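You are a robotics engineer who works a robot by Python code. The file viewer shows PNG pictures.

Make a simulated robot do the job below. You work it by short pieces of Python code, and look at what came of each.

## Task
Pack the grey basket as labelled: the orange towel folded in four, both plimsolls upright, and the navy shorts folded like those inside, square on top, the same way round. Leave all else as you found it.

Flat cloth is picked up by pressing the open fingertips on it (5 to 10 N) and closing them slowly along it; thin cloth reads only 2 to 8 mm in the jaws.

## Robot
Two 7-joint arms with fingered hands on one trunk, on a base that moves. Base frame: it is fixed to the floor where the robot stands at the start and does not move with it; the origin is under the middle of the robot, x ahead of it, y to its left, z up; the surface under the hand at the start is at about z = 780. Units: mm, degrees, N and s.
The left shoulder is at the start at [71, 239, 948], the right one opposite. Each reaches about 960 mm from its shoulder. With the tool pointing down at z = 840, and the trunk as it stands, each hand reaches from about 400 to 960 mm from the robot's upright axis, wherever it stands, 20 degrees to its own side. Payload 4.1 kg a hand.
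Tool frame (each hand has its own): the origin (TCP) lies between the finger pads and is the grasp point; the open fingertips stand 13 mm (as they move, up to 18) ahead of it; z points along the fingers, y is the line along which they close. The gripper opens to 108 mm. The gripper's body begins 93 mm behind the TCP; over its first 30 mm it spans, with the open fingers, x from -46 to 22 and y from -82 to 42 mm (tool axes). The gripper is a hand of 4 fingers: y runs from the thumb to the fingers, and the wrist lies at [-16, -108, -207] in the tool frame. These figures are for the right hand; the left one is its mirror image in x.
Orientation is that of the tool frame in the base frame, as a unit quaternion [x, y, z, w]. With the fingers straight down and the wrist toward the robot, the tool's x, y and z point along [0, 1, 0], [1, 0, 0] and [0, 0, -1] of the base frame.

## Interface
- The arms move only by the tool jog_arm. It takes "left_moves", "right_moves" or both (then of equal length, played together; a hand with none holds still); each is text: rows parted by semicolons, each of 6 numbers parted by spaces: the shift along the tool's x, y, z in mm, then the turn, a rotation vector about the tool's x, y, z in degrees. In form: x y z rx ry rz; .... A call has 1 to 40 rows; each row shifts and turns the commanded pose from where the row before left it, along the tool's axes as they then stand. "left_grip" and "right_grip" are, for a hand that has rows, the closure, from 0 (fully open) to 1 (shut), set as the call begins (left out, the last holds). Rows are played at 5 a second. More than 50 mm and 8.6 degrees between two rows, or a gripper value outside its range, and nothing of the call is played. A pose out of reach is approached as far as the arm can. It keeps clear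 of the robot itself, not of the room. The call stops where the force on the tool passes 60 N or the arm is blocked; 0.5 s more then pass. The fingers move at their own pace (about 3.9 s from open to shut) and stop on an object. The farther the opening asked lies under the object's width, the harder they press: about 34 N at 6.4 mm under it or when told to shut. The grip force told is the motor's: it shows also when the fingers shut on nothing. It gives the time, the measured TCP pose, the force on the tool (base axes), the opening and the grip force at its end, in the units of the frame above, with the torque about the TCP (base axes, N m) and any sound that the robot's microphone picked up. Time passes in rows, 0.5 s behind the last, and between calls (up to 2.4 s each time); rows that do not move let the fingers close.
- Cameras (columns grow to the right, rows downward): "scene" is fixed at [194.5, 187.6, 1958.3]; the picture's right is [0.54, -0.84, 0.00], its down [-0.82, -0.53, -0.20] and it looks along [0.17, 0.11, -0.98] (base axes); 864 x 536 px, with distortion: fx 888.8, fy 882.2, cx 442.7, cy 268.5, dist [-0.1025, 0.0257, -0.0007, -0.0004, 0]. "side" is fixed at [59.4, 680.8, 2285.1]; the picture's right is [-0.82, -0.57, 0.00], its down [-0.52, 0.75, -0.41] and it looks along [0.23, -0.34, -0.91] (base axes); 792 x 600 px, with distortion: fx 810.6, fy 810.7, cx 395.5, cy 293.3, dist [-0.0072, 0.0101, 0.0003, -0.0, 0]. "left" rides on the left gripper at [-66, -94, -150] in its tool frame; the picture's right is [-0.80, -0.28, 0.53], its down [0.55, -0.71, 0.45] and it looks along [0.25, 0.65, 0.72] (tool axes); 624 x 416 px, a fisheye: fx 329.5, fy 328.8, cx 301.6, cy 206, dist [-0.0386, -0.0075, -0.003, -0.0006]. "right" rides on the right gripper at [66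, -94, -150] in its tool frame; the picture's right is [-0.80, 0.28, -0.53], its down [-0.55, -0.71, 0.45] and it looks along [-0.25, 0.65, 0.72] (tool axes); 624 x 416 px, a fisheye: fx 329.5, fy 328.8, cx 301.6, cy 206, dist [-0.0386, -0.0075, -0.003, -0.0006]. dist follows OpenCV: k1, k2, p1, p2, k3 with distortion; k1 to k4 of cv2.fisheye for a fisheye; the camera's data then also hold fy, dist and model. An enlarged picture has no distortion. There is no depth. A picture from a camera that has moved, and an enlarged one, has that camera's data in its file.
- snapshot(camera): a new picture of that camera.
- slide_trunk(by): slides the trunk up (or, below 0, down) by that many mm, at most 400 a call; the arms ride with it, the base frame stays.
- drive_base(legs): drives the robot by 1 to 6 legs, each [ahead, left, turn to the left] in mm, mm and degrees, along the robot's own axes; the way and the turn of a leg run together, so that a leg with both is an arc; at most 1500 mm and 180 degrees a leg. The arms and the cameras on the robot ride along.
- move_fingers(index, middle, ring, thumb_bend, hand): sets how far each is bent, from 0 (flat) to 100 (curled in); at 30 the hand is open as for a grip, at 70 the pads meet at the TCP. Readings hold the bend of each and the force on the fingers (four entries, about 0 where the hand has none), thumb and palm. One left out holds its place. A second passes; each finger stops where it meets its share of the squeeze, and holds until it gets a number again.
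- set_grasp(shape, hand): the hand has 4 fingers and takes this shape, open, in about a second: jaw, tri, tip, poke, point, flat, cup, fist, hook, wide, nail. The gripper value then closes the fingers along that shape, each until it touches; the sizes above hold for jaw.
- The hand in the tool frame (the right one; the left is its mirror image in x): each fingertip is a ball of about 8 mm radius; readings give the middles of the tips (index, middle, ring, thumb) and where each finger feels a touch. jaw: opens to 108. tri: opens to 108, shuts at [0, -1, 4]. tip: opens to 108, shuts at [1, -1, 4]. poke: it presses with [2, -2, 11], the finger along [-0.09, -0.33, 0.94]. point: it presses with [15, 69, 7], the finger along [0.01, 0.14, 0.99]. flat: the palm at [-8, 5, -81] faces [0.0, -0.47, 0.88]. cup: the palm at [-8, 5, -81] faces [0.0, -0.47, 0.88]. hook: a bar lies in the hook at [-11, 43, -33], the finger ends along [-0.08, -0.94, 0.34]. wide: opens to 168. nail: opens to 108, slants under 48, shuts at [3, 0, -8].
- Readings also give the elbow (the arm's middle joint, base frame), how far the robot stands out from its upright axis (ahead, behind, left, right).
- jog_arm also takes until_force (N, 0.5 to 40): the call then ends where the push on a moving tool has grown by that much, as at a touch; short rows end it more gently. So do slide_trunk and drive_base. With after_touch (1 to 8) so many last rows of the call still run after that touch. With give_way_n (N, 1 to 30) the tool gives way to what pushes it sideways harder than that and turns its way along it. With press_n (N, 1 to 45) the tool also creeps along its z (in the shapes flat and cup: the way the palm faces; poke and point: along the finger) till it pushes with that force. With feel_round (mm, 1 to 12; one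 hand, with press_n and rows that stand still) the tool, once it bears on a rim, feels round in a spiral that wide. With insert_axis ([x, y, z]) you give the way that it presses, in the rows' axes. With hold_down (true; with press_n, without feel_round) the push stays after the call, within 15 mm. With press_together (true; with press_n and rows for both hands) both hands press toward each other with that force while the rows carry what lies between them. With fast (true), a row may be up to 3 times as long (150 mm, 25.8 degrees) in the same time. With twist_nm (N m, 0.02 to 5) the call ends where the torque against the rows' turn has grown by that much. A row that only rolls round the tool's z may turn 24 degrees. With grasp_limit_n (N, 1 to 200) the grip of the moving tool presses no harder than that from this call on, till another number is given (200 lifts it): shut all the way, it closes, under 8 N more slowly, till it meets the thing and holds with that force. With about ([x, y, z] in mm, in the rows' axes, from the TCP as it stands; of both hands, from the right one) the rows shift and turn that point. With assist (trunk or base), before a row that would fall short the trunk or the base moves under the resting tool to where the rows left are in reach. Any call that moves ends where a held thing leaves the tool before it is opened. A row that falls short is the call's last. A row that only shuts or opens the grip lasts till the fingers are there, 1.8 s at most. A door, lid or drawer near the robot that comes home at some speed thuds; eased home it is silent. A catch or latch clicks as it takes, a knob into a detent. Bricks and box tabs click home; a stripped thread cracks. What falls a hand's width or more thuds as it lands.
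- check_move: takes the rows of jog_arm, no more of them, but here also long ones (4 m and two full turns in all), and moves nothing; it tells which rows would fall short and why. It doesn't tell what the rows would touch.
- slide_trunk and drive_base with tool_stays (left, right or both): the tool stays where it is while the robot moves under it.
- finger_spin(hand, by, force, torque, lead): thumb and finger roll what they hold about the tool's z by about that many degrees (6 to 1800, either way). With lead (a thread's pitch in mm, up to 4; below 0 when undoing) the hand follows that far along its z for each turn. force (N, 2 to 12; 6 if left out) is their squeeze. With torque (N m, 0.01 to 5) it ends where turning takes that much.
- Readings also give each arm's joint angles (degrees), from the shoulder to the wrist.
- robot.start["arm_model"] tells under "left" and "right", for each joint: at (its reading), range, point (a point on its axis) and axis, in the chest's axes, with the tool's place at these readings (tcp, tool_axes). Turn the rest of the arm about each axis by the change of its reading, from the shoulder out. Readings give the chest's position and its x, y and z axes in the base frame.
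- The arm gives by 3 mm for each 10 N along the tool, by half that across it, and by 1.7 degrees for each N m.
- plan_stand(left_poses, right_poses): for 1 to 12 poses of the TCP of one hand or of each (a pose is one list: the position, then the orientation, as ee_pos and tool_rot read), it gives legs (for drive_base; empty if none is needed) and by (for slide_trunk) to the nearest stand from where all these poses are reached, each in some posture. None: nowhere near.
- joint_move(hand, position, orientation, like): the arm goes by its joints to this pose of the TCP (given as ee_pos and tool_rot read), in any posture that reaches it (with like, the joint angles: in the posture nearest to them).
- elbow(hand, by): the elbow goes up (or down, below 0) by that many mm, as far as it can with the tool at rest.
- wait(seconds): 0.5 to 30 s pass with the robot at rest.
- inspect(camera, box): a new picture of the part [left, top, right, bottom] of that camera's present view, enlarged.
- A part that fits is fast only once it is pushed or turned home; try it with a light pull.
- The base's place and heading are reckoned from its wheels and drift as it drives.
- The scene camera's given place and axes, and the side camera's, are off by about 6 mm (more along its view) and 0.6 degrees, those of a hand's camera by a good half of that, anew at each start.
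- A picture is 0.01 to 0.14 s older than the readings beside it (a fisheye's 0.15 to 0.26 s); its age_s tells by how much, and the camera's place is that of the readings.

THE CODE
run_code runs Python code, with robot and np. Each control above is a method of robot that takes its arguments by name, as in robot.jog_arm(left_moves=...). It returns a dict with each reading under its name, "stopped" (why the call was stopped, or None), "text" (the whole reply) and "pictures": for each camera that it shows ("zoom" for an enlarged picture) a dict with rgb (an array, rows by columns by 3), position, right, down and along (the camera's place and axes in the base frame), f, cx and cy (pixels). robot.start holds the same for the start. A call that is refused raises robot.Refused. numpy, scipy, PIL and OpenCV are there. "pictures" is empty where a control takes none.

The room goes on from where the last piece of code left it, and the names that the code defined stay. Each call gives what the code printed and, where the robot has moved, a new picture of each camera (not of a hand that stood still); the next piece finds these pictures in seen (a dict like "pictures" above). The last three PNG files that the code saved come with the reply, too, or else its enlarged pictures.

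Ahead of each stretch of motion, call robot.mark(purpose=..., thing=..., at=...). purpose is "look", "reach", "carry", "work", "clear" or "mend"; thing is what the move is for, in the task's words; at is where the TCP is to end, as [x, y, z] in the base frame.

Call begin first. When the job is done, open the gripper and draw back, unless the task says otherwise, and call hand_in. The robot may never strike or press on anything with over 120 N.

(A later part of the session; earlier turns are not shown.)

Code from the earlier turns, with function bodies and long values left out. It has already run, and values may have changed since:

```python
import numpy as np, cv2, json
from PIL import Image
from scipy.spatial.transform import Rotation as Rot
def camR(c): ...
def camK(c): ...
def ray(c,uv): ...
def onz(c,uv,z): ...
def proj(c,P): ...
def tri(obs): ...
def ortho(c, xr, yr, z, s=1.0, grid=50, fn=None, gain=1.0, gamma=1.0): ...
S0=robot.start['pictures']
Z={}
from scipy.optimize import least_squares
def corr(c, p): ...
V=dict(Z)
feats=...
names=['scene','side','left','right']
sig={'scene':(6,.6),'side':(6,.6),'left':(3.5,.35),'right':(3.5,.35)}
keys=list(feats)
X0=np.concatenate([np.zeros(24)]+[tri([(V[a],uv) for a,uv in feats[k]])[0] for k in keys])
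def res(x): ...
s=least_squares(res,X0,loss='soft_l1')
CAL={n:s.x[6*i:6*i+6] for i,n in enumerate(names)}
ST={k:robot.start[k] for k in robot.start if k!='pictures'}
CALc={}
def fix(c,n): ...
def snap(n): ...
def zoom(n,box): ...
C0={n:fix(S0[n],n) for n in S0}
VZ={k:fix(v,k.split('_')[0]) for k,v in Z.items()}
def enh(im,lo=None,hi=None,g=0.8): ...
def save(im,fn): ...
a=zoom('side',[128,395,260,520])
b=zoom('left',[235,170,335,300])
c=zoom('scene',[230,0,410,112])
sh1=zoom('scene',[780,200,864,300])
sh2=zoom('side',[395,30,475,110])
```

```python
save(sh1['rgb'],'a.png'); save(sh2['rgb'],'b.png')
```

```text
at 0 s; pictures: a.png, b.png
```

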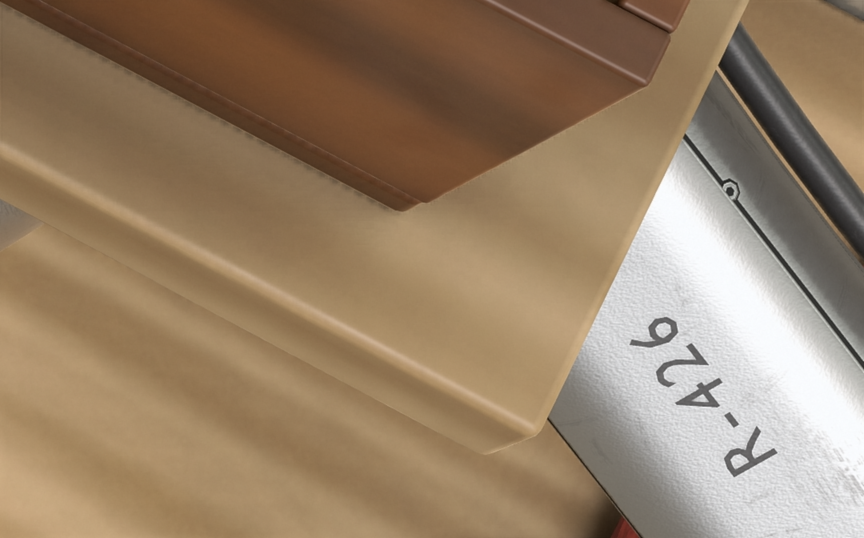

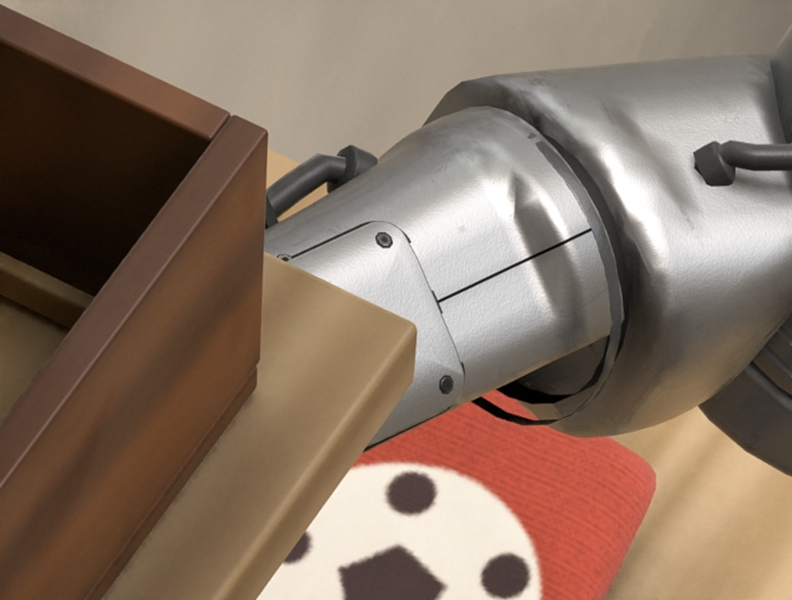

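```python
top=tri([(sh1,(538,430)),(sh2,(414,326))]); bot=tri([(sh1,(487,452)),(sh2,(412,378))]); print(top,bot)
# table front edge direction
e=onz(C0['scene'],[(268.5,303),(400,377),(678,535)],780); print(e, np.degrees(np.arctan2(e[2,0]-e[0,0],e[0,1]-e[2,1])))
TH=3.2
RT=Rot.from_euler('z',TH,degrees=True).as_matrix()
def B(p): return np.array(p,float)@RT.T   # table -> base
def T(p): return np.array(p,float)@RT     # base -> table
print('shelf',T(top[0]),T(bot[0]),'edge',T(e))
def toT(c):
    d=dict(c)
    for k in('position','right','down','along'): d[k]=T(c[k])
    return d
print('towel',T(onz(C0['scene'],[(107,1),(7,135),(232,262)],786)),T([490.2,551.2,787]),T([468,934,786]))
print('rim',T(onz(VZ['left_basket'],[(160,449),(277,371),(407,284),(540,208)],858)))
ortho(toT(VZ['left_basket']),(400,700),(500,1200),858,s=2,grid=50,fn='o2.png',gain=1.3,gamma=.8)
ortho(toT(VZ['left_model']),(450,820),(400,650),858,s=2,grid=50,fn='o3.png',gain=1.3,gamma=.8)
zz=zoom('scene',[0,0,330,310])
ortho(toT(zz),(200,680),(420,1080),785,s=1.6,grid=50,fn='o1.png')
```

```text
(array([ 449.5,   -0.4, 1318.9]), [0.1, 0.1]) (array([ 448.9,   -0.2, 1303.5]), [0.1, 0.1])
[[ 222.4  473.7  780. ]
 [ 234.7  270.5  780. ]
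 [ 255.1 -146.6  780. ]] 3.0144603037085393
shelf [ 448.8  -25.5 1318.9] [ 448.2  -25.3 1303.5] edge [[ 248.5  460.6  780. ]
 [ 249.4  257.   780. ]
 [ 246.5 -160.6  780. ]]
towel [[511.5 902.5 786. ]
 [269.  912.2 786. ]
 [271.8 531.8 786. ]] [520.2 523.  787. ] [519.4 906.4 786. ]
rim [[ 526.2 1062.6  858. ]
 [ 523.   865.   858. ]
 [ 520.4  693.8  858. ]
 [ 510.   557.6  858. ]]
at 0 s; pictures: o2.png, o3.png, o1.png
```

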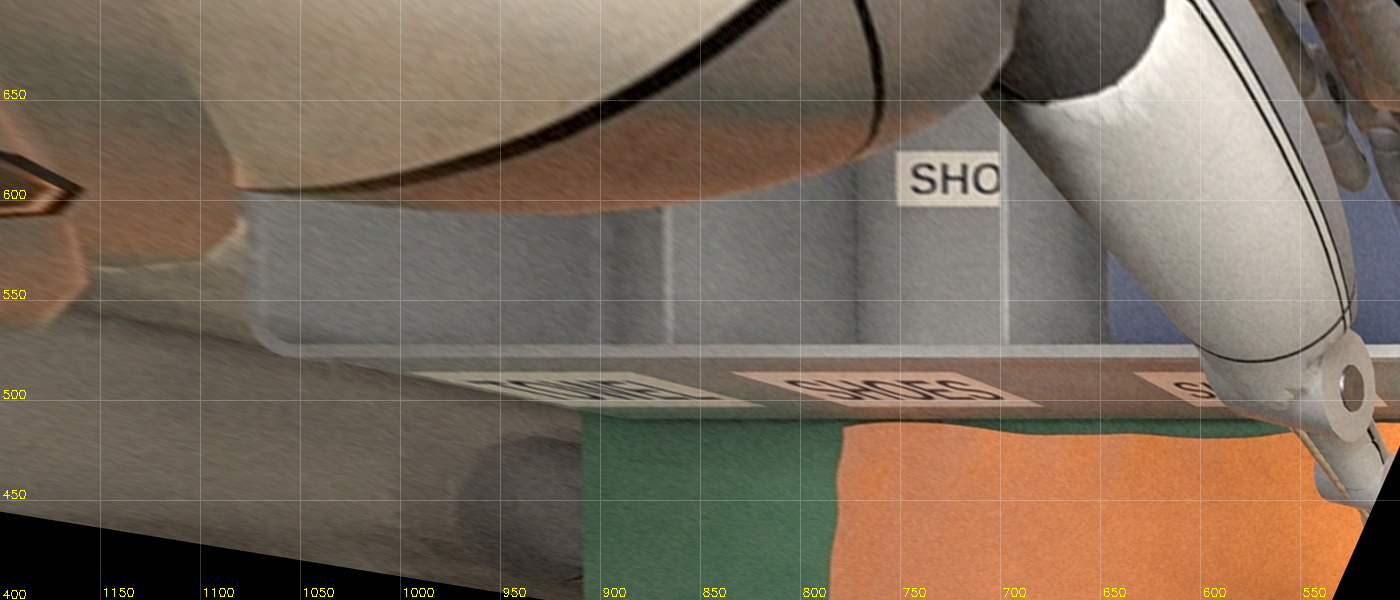

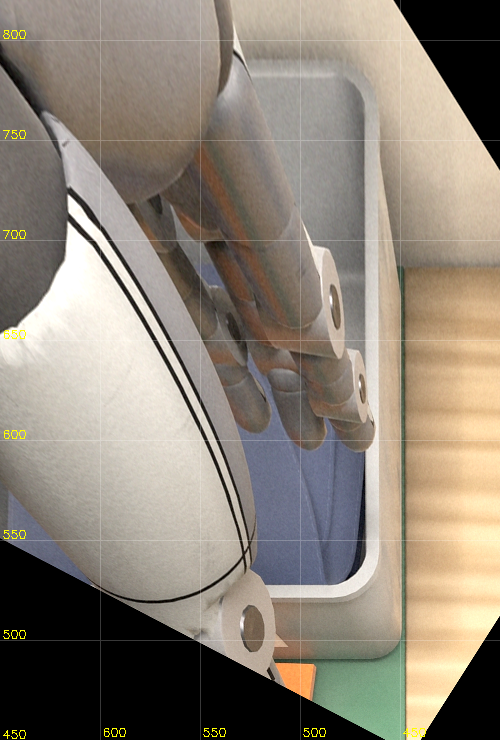

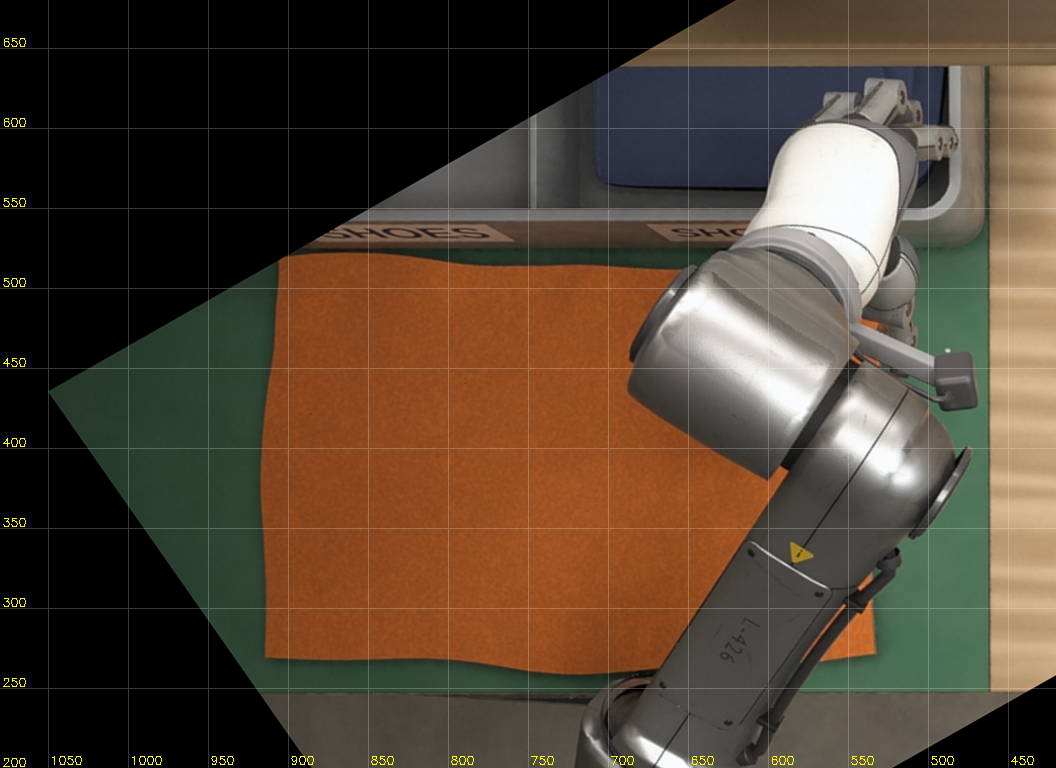

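```python
ortho(toT(C0['side']),(-900,900),(-900,1700),0,s=.45,grid=200,fn='o1.png')
ortho(toT(C0['scene']),(-900,900),(-900,1700),0,s=.45,grid=200,fn='o2.png')
w=zoom('left',[0,200,260,416]); save(enh(w['rgb'],0,160,.7),'o3.png')
R0=np.array([[0,1,0],[1,0,0],[0,0,-1.]]).T
def ori(yaw=0,pitch=0,roll=0):
    # table frame; pitch>0: fingers point away from wrist; roll>0: fingers point to the hand's left
    return Rot.from_euler('z',yaw,degrees=True).as_matrix()@Rot.from_euler('y',-pitch,degrees=True).as_matrix()@Rot.from_euler('x',roll,degrees=True).as_matrix()@R0
print(ori(0,30,0)[:,2]*100,ori(0,0,30)[:,2]*100)
def pose7(p,R): return list(B(p))+list(Rot.from_matrix(RT@R).as_quat())
L=[pose7((391,850,795),ori()),pose7((391,850,950),ori()),pose7((330,850,810),ori(0,20)),pose7((400,719,795),ori(-90)),pose7((400,719,1050),ori(-90,20)),pose7((720,985,1000),ori(0,20)),pose7((590,985,820),ori())]
Rr=[pose7((391,590,795),ori()),pose7((391,590,950),ori()),pose7((330,590,810),ori(0,20))]
r=robot.plan_stand(left_poses=L,right_poses=Rr); print(r['text'])
```

```text
[ 50.    0.  -86.6] [  0.   50.  -86.6]
legs: [[-75.0, 450.0, 0.0]]
by: 100.0
at 0 s; pictures: scene, side, o1.png, o2.png, o3.png
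```

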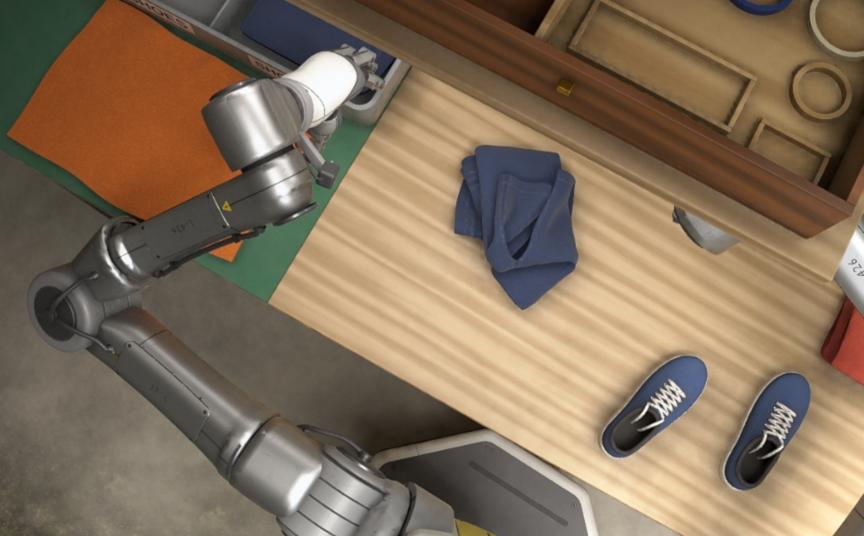

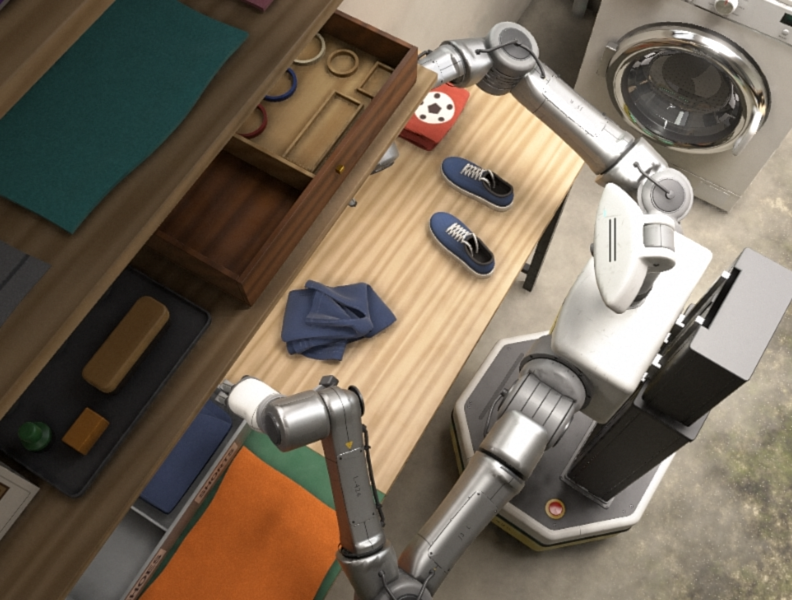

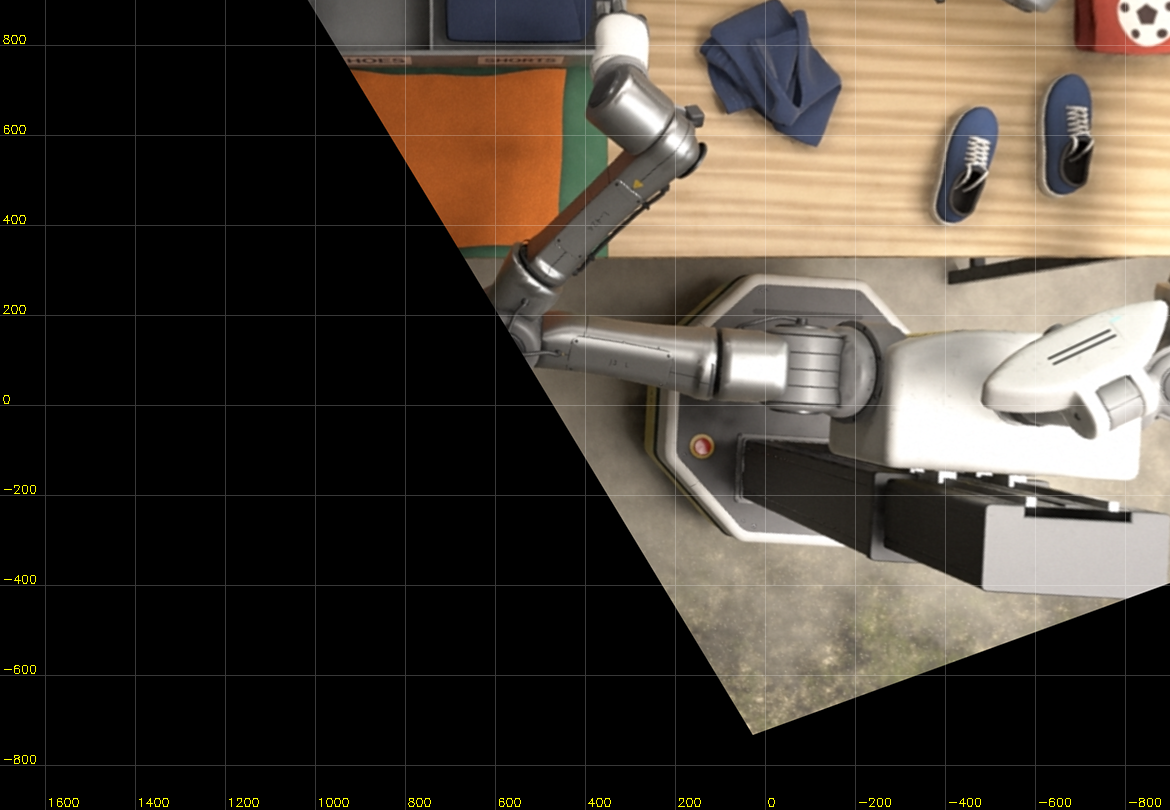

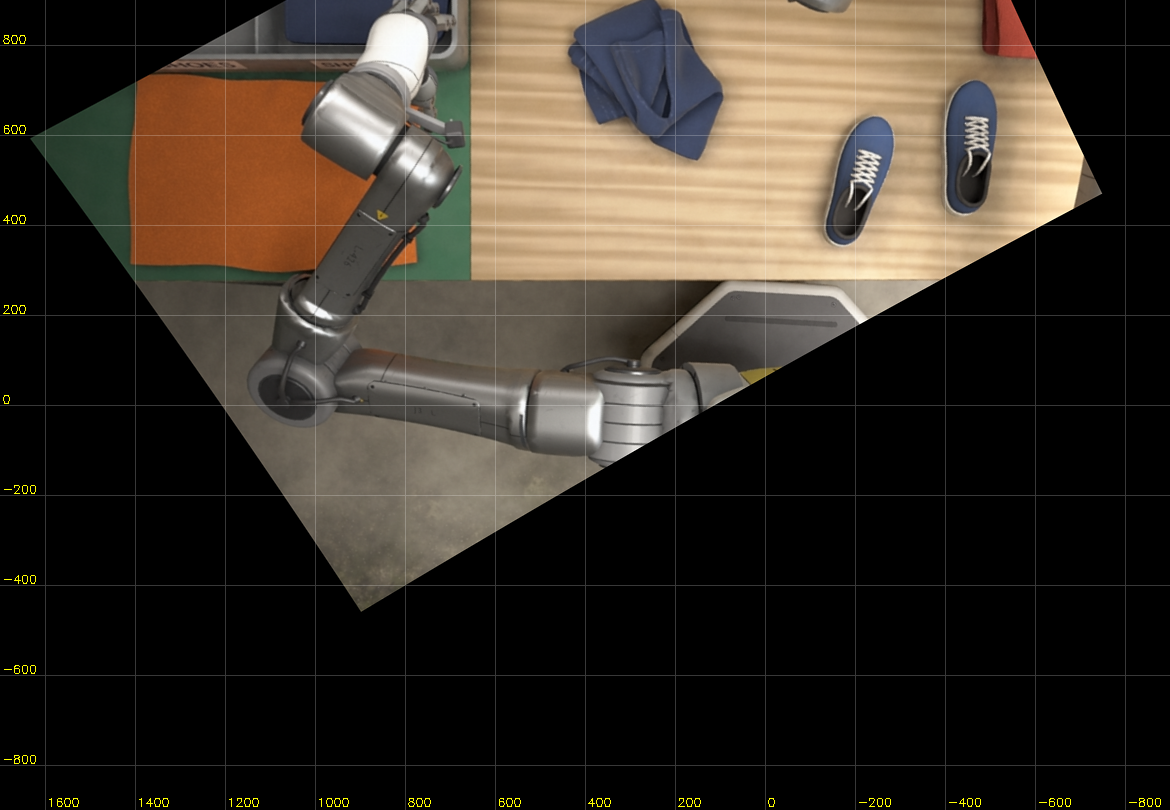

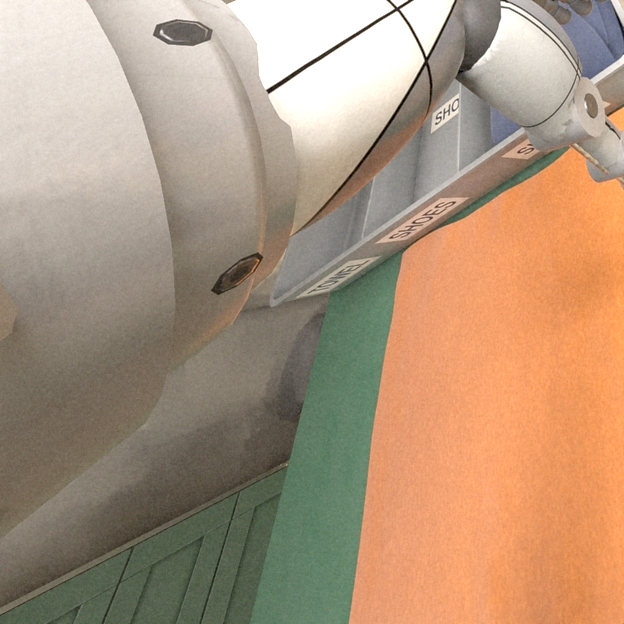

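```python
wt=toT(w)
for uv in [(0,610),(288,463),(238,495),(131,550),(190,622),(100,622),(300,400),(322,315),(270,380)]:
    print(uv,(ray(wt,uv)[0]*100).round(1))
def virt(c,d,f=400,W=800,H=600):
    d=np.array(d,float); d/=np.linalg.norm(d); r=np.cross(d,[0,0,1.]); r/=np.linalg.norm(r); dn=np.cross(d,r)
    x,y=np.meshgrid((np.arange(W)-W/2)/f,(np.arange(H)-H/2)/f)
    P=np.array(c['position'])+1000*(d+x[...,None]*r+y[...,None]*dn)
    uv=proj(c,P.reshape(-1,3)).reshape(H,W,2).astype(np.float32)
    return cv2.remap(np.ascontiguousarray(c['rgb']),uv[...,0],uv[...,1],cv2.INTER_CUBIC)
w2=zoom('left',[0,250,200,416])
save(enh(virt(toT(w2),[0,1,-.2],f=600),0,140,.7),'o1.png'); save(enh(w2['rgb'],0,140,.7),'o2.png')
```

```text
(0, 610) [ -1.7  98.6 -16.3]
(288, 463) [ -1.6  92.7 -37.4]
(238, 495) [ -2.3  94.4 -32.8]
(131, 550) [ -2.3  96.9 -24.4]
(190, 622) [-10.7  94.2 -31.8]
(100, 622) [ -6.6  96.8 -24.3]
(300, 400) [  4.9  92.8 -36.9]
(322, 315) [ 15.3  91.8 -36.6]
(270, 380) [  8.9  94.2 -32.4]
at 0 s; pictures: o1.png, o2.png
```

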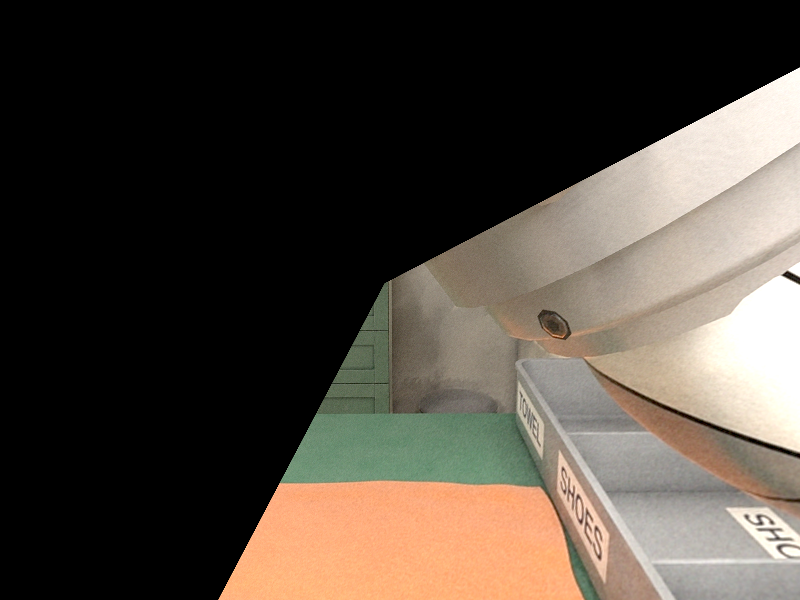

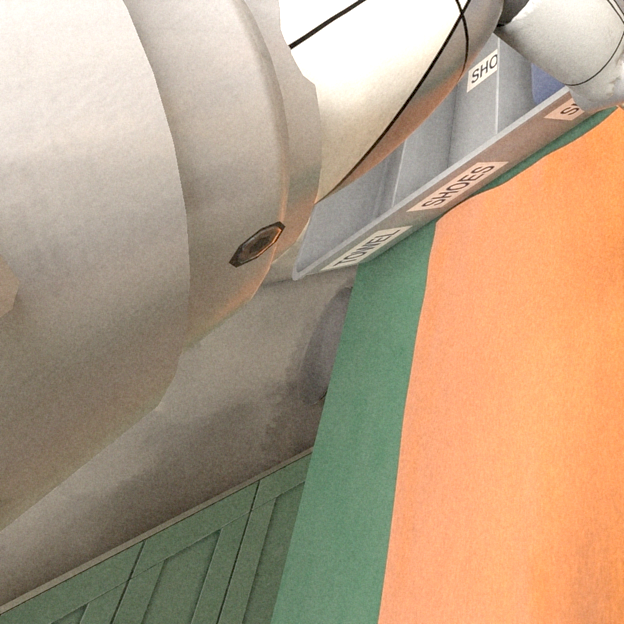

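```python
from scipy.interpolate import PchipInterpolator
from scipy.spatial.transform import Slerp
S=dict(ST)
OFF={'t':np.zeros(3),'R':np.eye(3)}     # true(table) = R @ told(table) + t
def W(p): return T(p)@OFF['R'].T+OFF['t']
def Winv(p): return B((np.array(p,float)-OFF['t'])@OFF['R'])
def cur(h):
    return W(S[h+'_ee_pos']), OFF['R']@RT.T@Rot.from_quat(S[h+'_tool_rot']).as_matrix()
def wc(c,n):
    d=toT(fix(c,n))
    if n in('left','right'):
        d['position']=OFF['R']@d['position']+OFF['t']
        for k in('right','down','along'): d[k]=OFF['R']@d[k]
    return d
def snap(n): return wc(robot.snapshot(camera=n)['pictures'][n],n)
def zoom(n,box): return wc(robot.inspect(camera=n,box=[int(round(b)) for b in box])['pictures']['zoom'],n)
def ypr(R):
    a=Rot.from_matrix(R@R0.T).as_euler('ZYX',degrees=True); return np.array([a[0],-a[1],a[2]])
def upd(r,show=('left','right')):
    for k,v in r.items():
        if k not in('pictures',): S[k]=v
    print('t',r.get('clock'),'stopped:',r.get('stopped'))
    for ln in r['text'].split('\n'):
        if not(ln.startswith(('left_','right_','clock','trunk travel','robot x','stands out','chest ')) ): print('  >',ln)
    for h in show:
        p,R=cur(h)
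        print(' ',h,p.round(1),'ypr',ypr(R).round(1),'F',S[h+'_force'],'open',S[h+'_opening'],'gf',S[h+'_finger_force'],'ff',S[h+'_finger forces'],'elb',W(S[h+'_elbow']).round(0))
    return r
def sample(start,wps,n,ease=True):
    P=np.array([start[0]]+[np.array(w[0],float) for w in wps]); Rs=Rot.from_matrix(np.array([start[1]]+[w[1] for w in wps]))
    d=np.linalg.norm(np.diff(P,axis=0),axis=1); a=np.degrees((Rs[:-1].inv()*Rs[1:]).magnitude())
    s=np.r_[0,np.cumsum(np.maximum(np.maximum(d,a*5),1e-3))]; s/=s[-1]
    t=np.arange(1,n+1)/n
    if ease: t=0.55*t+0.45*(0.5-0.5*np.cos(np.pi*t))
    t=np.clip(t,0,1)
    return list(zip(PchipInterpolator(s,P)(t),Slerp(s,Rs)(t).as_matrix()))
def rows_of(start,poses):
    p,R=start; out=[]
    for q,Q in poses:
        out.append(np.r_[R.T@(q-p),np.degrees(Rot.from_matrix(R.T@Q).as_rotvec())]); p,R=q,Q
    return np.array(out)
def txt(rows): return '; '.join(' '.join('%.3f'%x for x in r) for r in rows)
def plan(paths,step=35,rot=7,n=None,ease=True):
    for m in ([n] if n else range(1,41)):
        rs={h:rows_of(cur(h),sample(cur(h),w,m,ease)) for h,w in paths.items()}
        if n or all(np.linalg.norm(r[:,:3],axis=1).max()<=step and np.linalg.norm(r[:,3:],axis=1).max()<=rot for r in rs.values()): break
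    return rs
def check(paths,**k):
    rs=plan(paths,**k); print(len(list(rs.values())[0]),'rows:',robot.check_move(**{h+'_moves':txt(r) for h,r in rs.items()})['text'])
def go(paths,step=35,rot=7,n=None,ease=True,grip=None,**kw):
    rs=plan(paths,step,rot,n,ease); a={h+'_moves':txt(r) for h,r in rs.items()}
    if grip is not None:
        for h in paths:
            g=grip.get(h) if isinstance(grip,dict) else grip
            if g is not None: a[h+'_grip']=g
    return upd(robot.jog_arm(**a,**kw),tuple(paths))
def still(hands,n,grip=None,**kw):
    a={h+'_moves':txt(np.zeros((n,6))) for h in hands}
    if grip is not None:
        for h in hands: a[h+'_grip']=grip
    return upd(robot.jog_arm(**a,**kw),tuple(hands))
def mark(purpose,thing,p): robot.mark(purpose=purpose,thing=thing,at=[round(float(x)) for x in Winv(p)])
def base_now():
    x,y,h=S['robot x, y, heading']; p=W([x,y,0]); return p[0],p[1],h-TH+np.degrees(np.arctan2(OFF['R'][1,0],OFF['R'][0,0]))
def leg_to(u,v,hd=0):
    u0,v0,h0=base_now(); d=np.array([u-u0,v-v0,0]); dh=hd-h0
    a=Rot.from_euler('z',-(h0+dh/2),degrees=True).apply(d); return [round(float(a[0]),1),round(float(a[1]),1),round(float(dh),2)]
print(base_now(),leg_to(-115,720))
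mark('reach','orange towel',(391,850,795))
r=upd(robot.drive_base(legs=[leg_to(-115,720)])); print(base_now(),S['stands out'])
```

```text
(np.float64(1.7699172556004807), np.float64(1.2030764349481968), np.float64(-3.2)) [-136.8, 715.3, 3.2]
t 4.2 stopped: None
  left [ 349.6 1193.3  915.1] ypr [-0.8 -0.2  0. ] F [-1.0, 1.0, -0.2] open 107.5 gf 0.1 ff [0.0, 0.1, 0.0, 0.0, 0.1, 0.0] elb [ -12. 1329.  920.]
  right [510.5 793.1 952.5] ypr [-0.8 -0.2  0. ] F [1.0, -3.5, 0.1] open 107.8 gf 0.0 ff [0.0, 0.1, 0.1, 0.1, 0.0, 0.1] elb [ 330.  456. 1106.]
(np.float64(-116.06652943973674), np.float64(706.0799535065521), np.float64(-0.6000000000000001)) [710.0, 290.0, 700.0, 320.0]
at 4 s; pictures: scene, right, left, side
```

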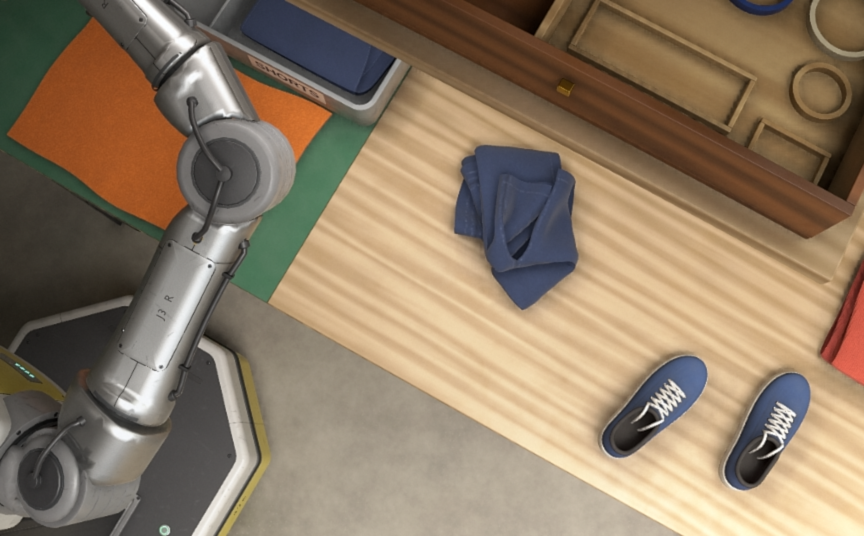

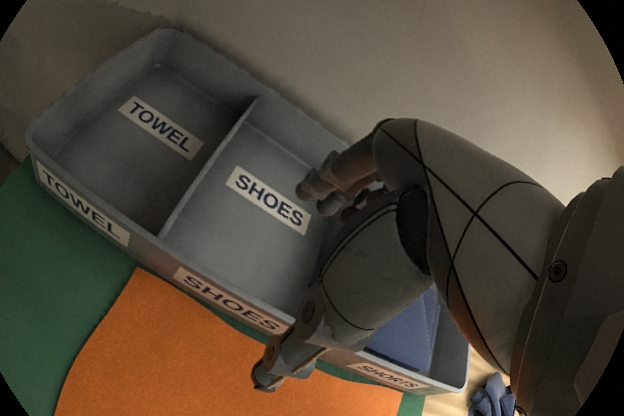

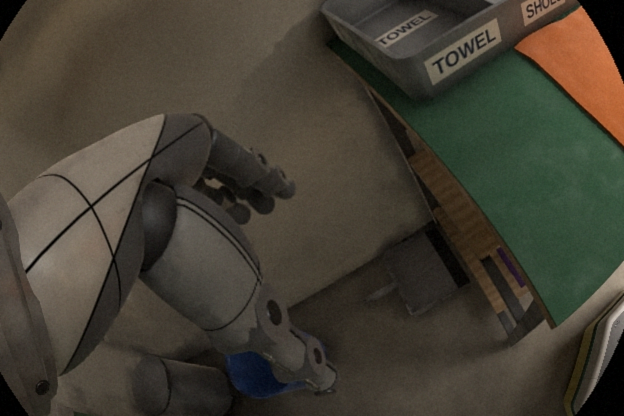

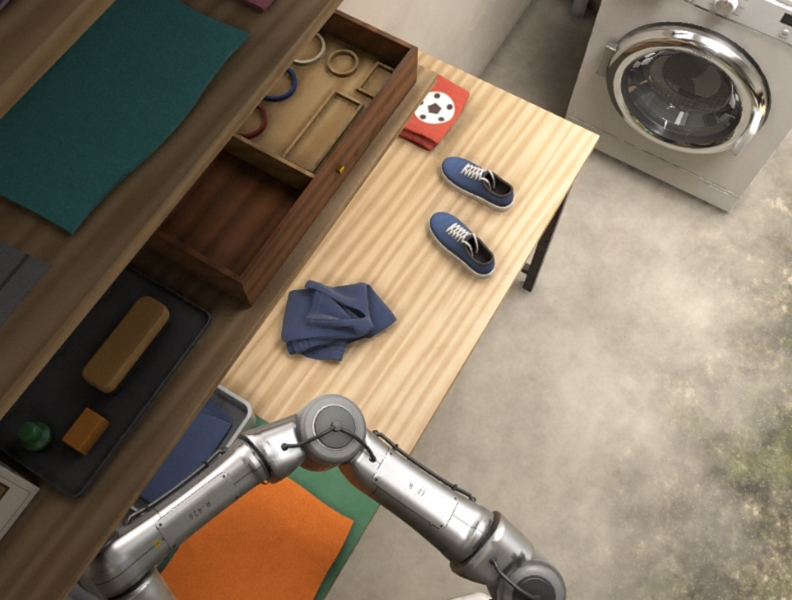

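```python
cr=snap('right'); cl=snap('left'); P1={'right':cr,'left':cl}
zr=zoom('right',[10,20,340,416]); zr2=zoom('right',[330,250,520,416]); zl=zoom('left',[310,0,624,340])
ortho(cr,(250,850),(380,1150),785,s=1.4,grid=50,fn='o1.png',gain=1.3,gamma=.7)
ortho(cr,(450,850),(380,1150),858,s=1.6,grid=50,fn='o2.png',gain=1.3,gamma=.7)
ortho(cl,(200,850),(700,1250),785,s=1.4,grid=50,fn='o3.png',gain=1.3,gamma=.7)
```

```text
at 4 s; pictures: o1.png, o2.png, o3.png
```

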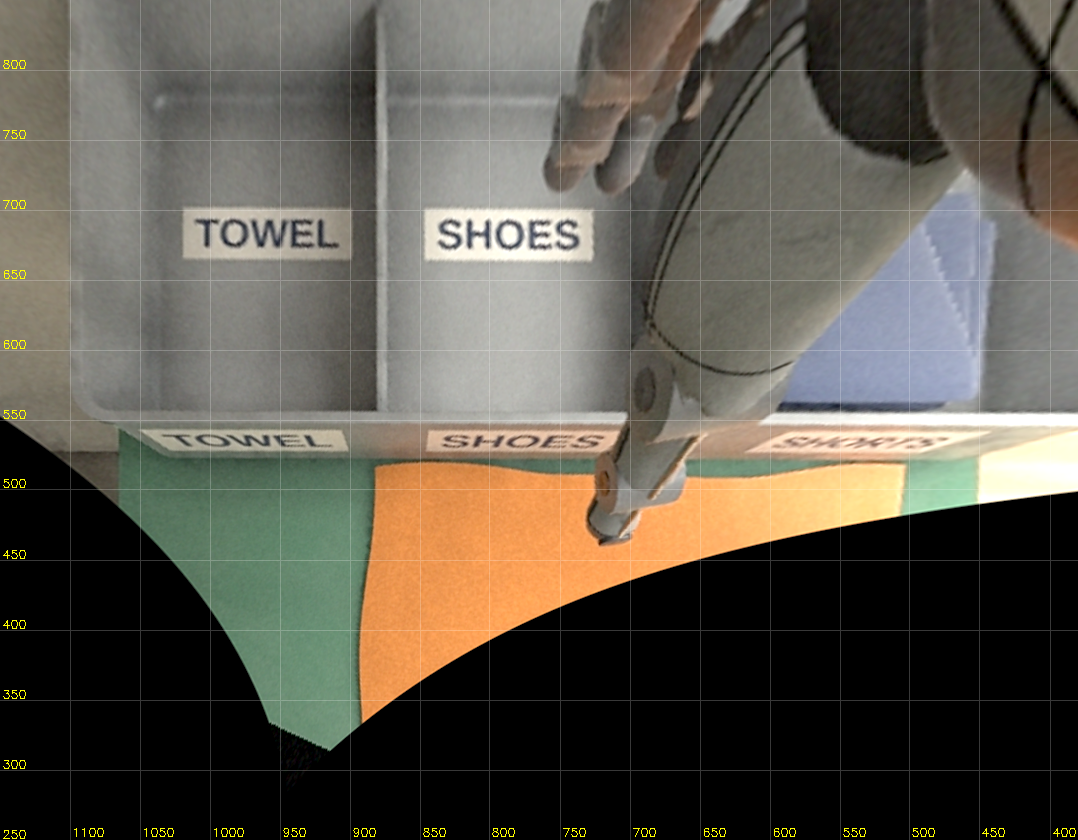

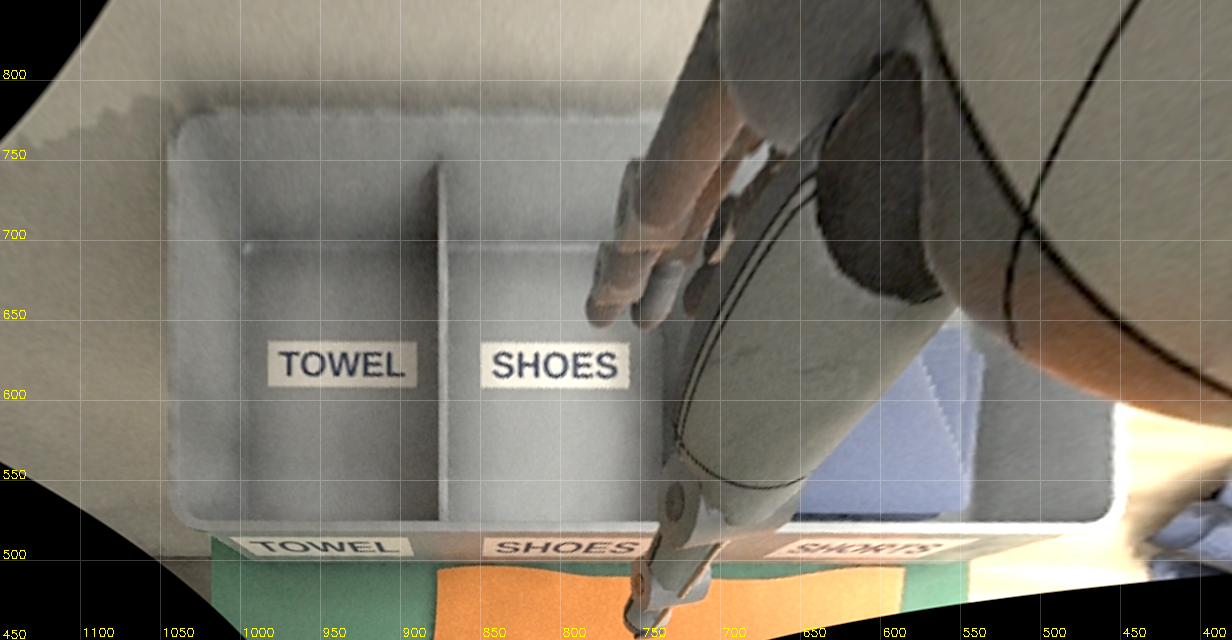

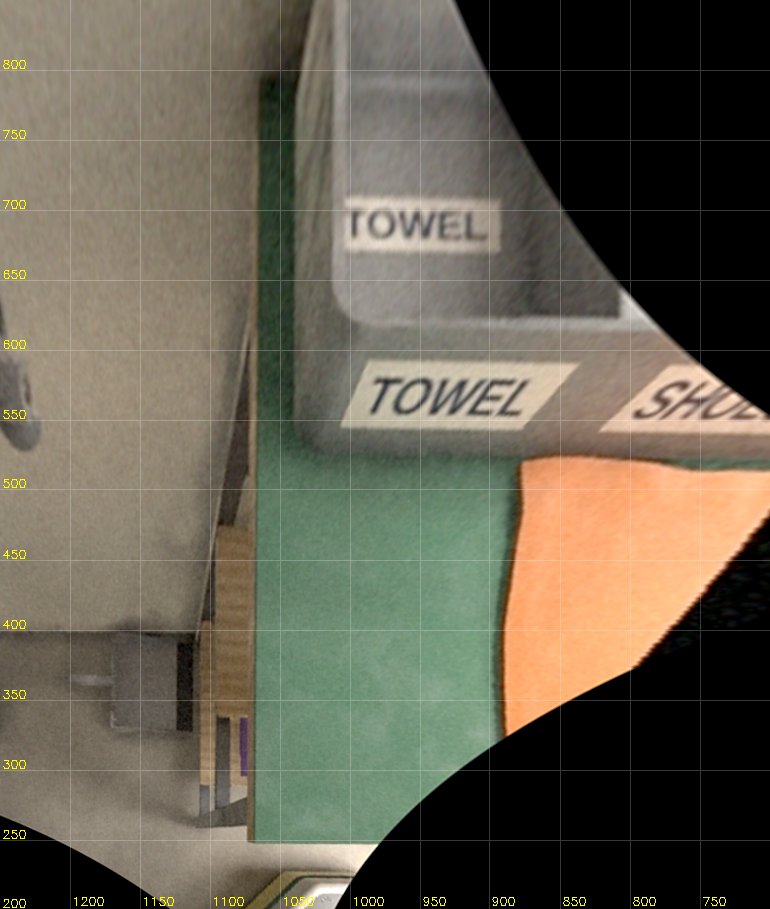

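```python
RAW={}
def rawzoom(key,n,box):
    RAW[key]=robot.inspect(camera=n,box=box)['pictures']['zoom']; return RAW[key]
rawzoom('right_a','right',[20,100,300,380]); rawzoom('right_b','right',[340,280,480,416]); rawzoom('left_a','left',[360,0,600,120])
for k,f in zip(['right_a','right_b','left_a'],'abc'): save(enh(RAW[k]['rgb'],0,200,.75),f+'.png')
```

```text
at 4 s; pictures: a.png, b.png, c.png
```

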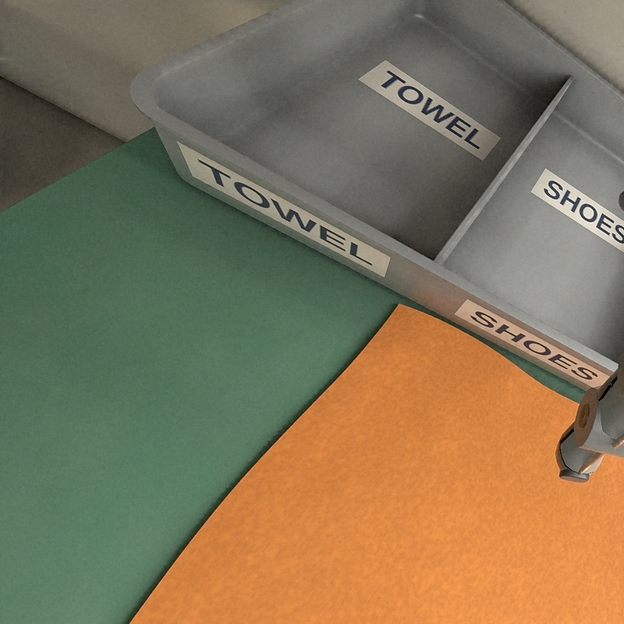

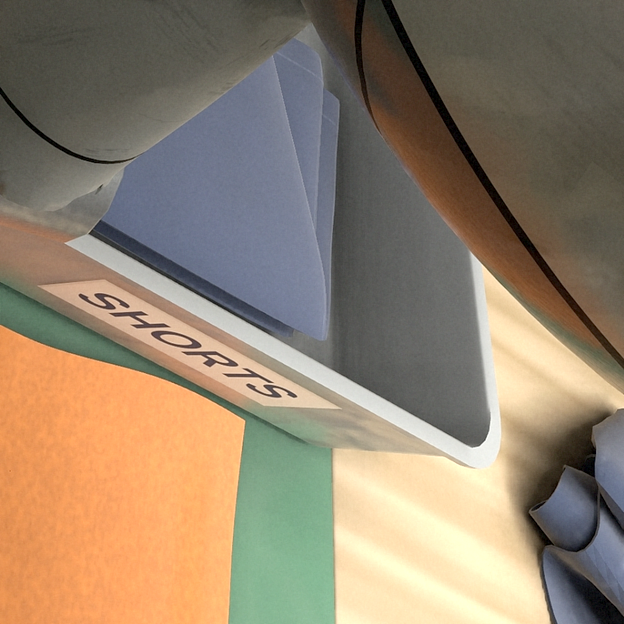

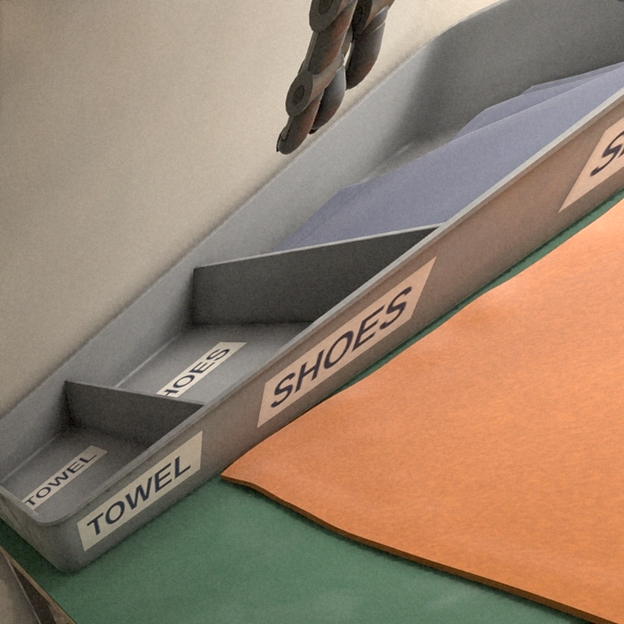

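```python
VA={k:(v,k.split('_')[0],0) for k,v in V.items()}
VA.update({k:(v,k.split('_')[0],1) for k,v in RAW.items()})
F2=dict(feats); F2.pop('C'); F2.pop('lab'); F2.pop('cam')
F2.update({
'TFL':[('scene_basket',(21,14)),('left_basket',(333,380)),('right_a',(399,304)),('left_a',(222,474))],
'TFR':[('side_model',(613,248)),('left_model',(401,564)),('right_b',(245,420))],
'sTL':[('side_model',(393,487)),('right_b',(103,279)),('scene_basket',(381,167)),('left_a',(605,133))],
'sBL':[('side_model',(413,505)),('right_b',(37,285)),('scene_basket',(393,199)),('left_a',(558,211))],
'sTR':[('side_model',(572,231)),('right_b',(343,408))],
'sBR':[('side_model',(588,250)),('right_b',(268,407))],
'hTL':[('right_a',(467,299)),('left_a',(265,383)),('left_basket',(298,368))],
'hBL':[('right_a',(455,314)),('left_a',(256,428))],
'hTR':[('left_a',(436,256)),('scene_basket',(232,88)),('side_basket',(373,471)),('left_basket',(383,309))],
'hBR':[('left_a',(411,319)),('scene_basket',(247,116)),('side_basket',(386,479)),('left_basket',(420,310))],
'tTL':[('right_a',(177,141)),('left_a',(77,523))],
'tBL':[('right_a',(193,176)),('left_a',(85,550))],
'tTR':[('right_a',(390,257)),('left_a',(202,430)),('left_basket',(270,390))],
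'tBR':[('right_a',(385,277)),('left_a',(199,470)),('left_basket',(303,388))],
'fFR':[('right_a',(500,138)),('left_a',(90,445))],
'fNR':[('right_a',(484,160)),('left_a',(107,451))],
'd1':[('right_a',(570,76)),('left_a',(66,381))],
})
PIV=np.array([0,0,0.])
def camfit(x,key,nodo):
    c,n,ses=VA[key]; i=names.index(n); p=x[6*i:6*i+6]
    if n in('left','right'):
        Rc=camR(c); c=toT(corr(c,np.r_[Rc@p[:3],Rc@p[3:]]))
        if ses:
            o=x[24+3*(ses-1):27+3*(ses-1)]; Rz=Rot.from_euler('z',o[2],degrees=True).as_matrix()
            c['position']=Rz@c['position']+[o[0],o[1],0]
            for k in('right','down','along'): c[k]=Rz@c[k]
        return c
    return toT(corr(c,p))
def BA(F,nodo,zpri={}):
    keys=list(F); x0=np.r_[CAL['scene'],CAL['side'],CALc['left'],CALc['right'],np.zeros(3*nodo)]
    X0=np.r_[x0,np.concatenate([tri([(camfit(x0,a,nodo),uv) for a,uv in F[k]])[0] for k in keys])]; o=24+3*nodo
    used=sorted({a for k in keys for a,uv in F[k]})
    loc={(k,a):ray(VA[a][0],uv)[0]@camR(VA[a][0]) for k in keys for a,uv in F[k]}
    def res(x):
        r=[]; cs={a:camfit(x,a,nodo) for a in used}
        for i,n in enumerate(names): r+=list(x[6*i:6*i+3]/sig[n][0]*1.5)+list(x[6*i+3:6*i+6]/sig[n][1]*1.5)
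        for j,k in enumerate(keys):
            P=x[o+3*j:o+3+3*j]
            for a,uv in F[k]:
                c=cs[a]; w=camR(c)@loc[(k,a)]; w/=np.linalg.norm(w); d=P-c['position']; r+=list((d-w*(w@d))/1.0)
            if k in zpri: r.append((P[2]-zpri[k][0])/zpri[k][1])
        return np.array(r)
    s=least_squares(res,X0,loss='soft_l1',max_nfev=40); x=s.x
    out={}
    for k in keys:
        out[k]=tri([(camfit(x,a,nodo),uv) for a,uv in F[k]]); print(k,out[k])
    np.set_printoptions(precision=2); print(x[:24].reshape(4,6),x[24:o]); np.set_printoptions(precision=1)
    return x,out
xb,LM=BA(F2,1,{'D':(782,2),'E':(782,2)})
```

```text
A (array([406.9, 159.4, 793.6]), [0.4, 0.4])
B (array([454.6, 288.6, 792.3]), [0.6, 0.5, 0.8])
D (array([249.2, 459.7, 780.9]), [0.1, 0.1])
E (array([793. , 463.6, 783.2]), [0.4, 0.4])
J (array([619.8, 220.2, 802.8]), [0.5, 0.9, 0.6, 0.5])
K (array([588.4, 209. , 837.8]), [0.5, 0.3, 0.5, 0.3])
L (array([545. , 272.3, 831.7]), [0.3, 0.9, 0.8, 0.4])
H (array([ 300.4,  471.8, 1096.2]), [0.1, 0.1])
e1 (array([414.1, -49.6, 823.4]), [0.6, 0.6, 0.3])
e2 (array([ 456. , -185.1,  827.2]), [0.1, 0.3, 0.2])
div (array([533.9, 716.2, 842.8]), [0.2, 0.2])
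knob (array([ 460. ,  217.2, 1377.2]), [0.1, 0.1])
TFL (array([517.9, 900.9, 789.5]), [0.6, 1.7, 0.5, 0.8])
TFR (array([521. , 522.6, 787.3]), [0.3, 0.3, 0.3])
sTL (array([524.3, 650.9, 839.7]), [0.6, 0.2, 1.2, 1.1])
sBL (array([523.6, 651.2, 805.2]), [0.1, 0.5, 1.3, 0.7])
sTR (array([524.4, 530.7, 840. ]), [0.2, 0.2])
sBR (array([524.1, 530.3, 805.4]), [0.0, 0.0])
hTL (array([523.6, 865.7, 841.3]), [0.3, 0.4, 0.2])
hBL (array([524.2, 865.7, 805.3]), [0.3, 0.3])
hTR (array([523.8, 746. , 841.4]), [0.3, 0.4, 0.3, 0.6])
hBR (array([522.9, 747.3, 805.9]), [0.9, 0.8, 0.0, 0.4])
tTL (array([ 523.1, 1037.3,  842.4]), [0.2, 0.2])
tBL (array([ 522.9, 1036.8,  807.6]), [0.3, 0.3])
tTR (array([524.2, 917.2, 839. ]), [1.2, 1.9, 2.1])
tBR (array([522.3, 918.7, 807. ]), [1.6, 1.1, 1.2])
fFR (array([701. , 919.2, 789.3]), [0.8, 0.8])
fNR (array([667.5, 917.7, 788.2]), [0.3, 0.3])
d1 (array([773.6, 897.1, 844.7]), [0.5, 0.5])
[[ 0.08 -0.33 -0.45 -0.85  0.54 -0.09]
 [-1.9  -0.34 -0.56  0.17  0.08 -0.13]
 [ 1.06  1.54  3.98 -0.24  0.04 -0.17]
 [ 1.91 -1.38 -1.53 -0.07  0.2   0.06]] [ 6.87 18.15  0.31]
at 4 s; pictures: none, as the robot has not moved
```

```python
CAL['scene']=xb[0:6]; CAL['side']=xb[6:12]; CALc['left']=xb[12:18]; CALc['right']=xb[18:24]
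OFF['t']=np.array([xb[24],xb[25],0]); OFF['R']=Rot.from_euler('z',xb[26],degrees=True).as_matrix()
LMK={k:v[0] for k,v in LM.items()}
print(cur('left')[0],cur('right')[0],base_now())
vl,vr=852,596
pl=[((380,1000,890),ori()),((394,vl,835),ori())]
pr=[((420,680,915),ori()),((392,vr,835),ori())]
check({'left':pl,'right':pr})
check({'left':pl+[((394,vl,795),ori()),((455,vl,915),ori()),((340,vl,812),ori(0,25))],'right':pr+[((392,vr,795),ori()),((455,vr,915),ori()),((340,vr,812),ori(0,25))]},n=40)
```

```text
[ 349.9 1213.4  915.1] [513.  814.1 952.5] (np.float64(-113.05758935309846), np.float64(723.5818269239466), np.float64(-0.2869348692905117))
14 rows: left hand would fall short: row 14 (row 14: joint 1, 2 at its end (1 is at the shoulder); short by 10.0 mm and 0.0 degrees; another posture of the arm reaches the last pose; with assist the robot looks for a place from which the rows are in reach)
left fingertips at the last pose, as now bent (base frame): [[405.0, 846.0, 832.0], [405.0, 865.0, 832.0], [405.0, 883.0, 836.0], [283.0, 856.0, 834.0]]
right fingertips at the last pose, as now bent (base frame): [[415.0, 608.0, 832.0], [417.0, 589.0, 832.0], [418.0, 571.0, 836.0], [294.0, 586.0, 834.0]]
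40 rows: left hand would fall short: row 21, 22, 23, 28, 36, 37, 38, 39, 40 (row 21: joint 1, 2 at its end (1 is at the shoulder); short by 14.0 mm and 0.0 degrees; the last pose is in reach with the trunk moved by -150.0 mm; with assist the robot looks for a place from which the rows are in reach)
right hand would fall short: row 38, 39, 40 (row 38: joint 4 at its end (1 is at the shoulder); short by 9.0 mm and 1.0 degrees; the last pose is in reach with the trunk moved by -150.0 mm; with assist the robot looks for a place from which the rows are in reach)
left fingertips at the last pose, as now bent (base frame): [[348.0, 844.0, 835.0], [347.0, 863.0, 836.0], [345.0, 880.0, 839.0], [236.0, 854.0, 785.0]]
right fingertips at the last pose, as now bent (base frame): [[360.0, 605.0, 835.0], [361.0, 586.0, 835.0], [361.0, 568.0, 839.0], [249.0, 584.0, 785.0]]
at 4 s; pictures: scene, side
```

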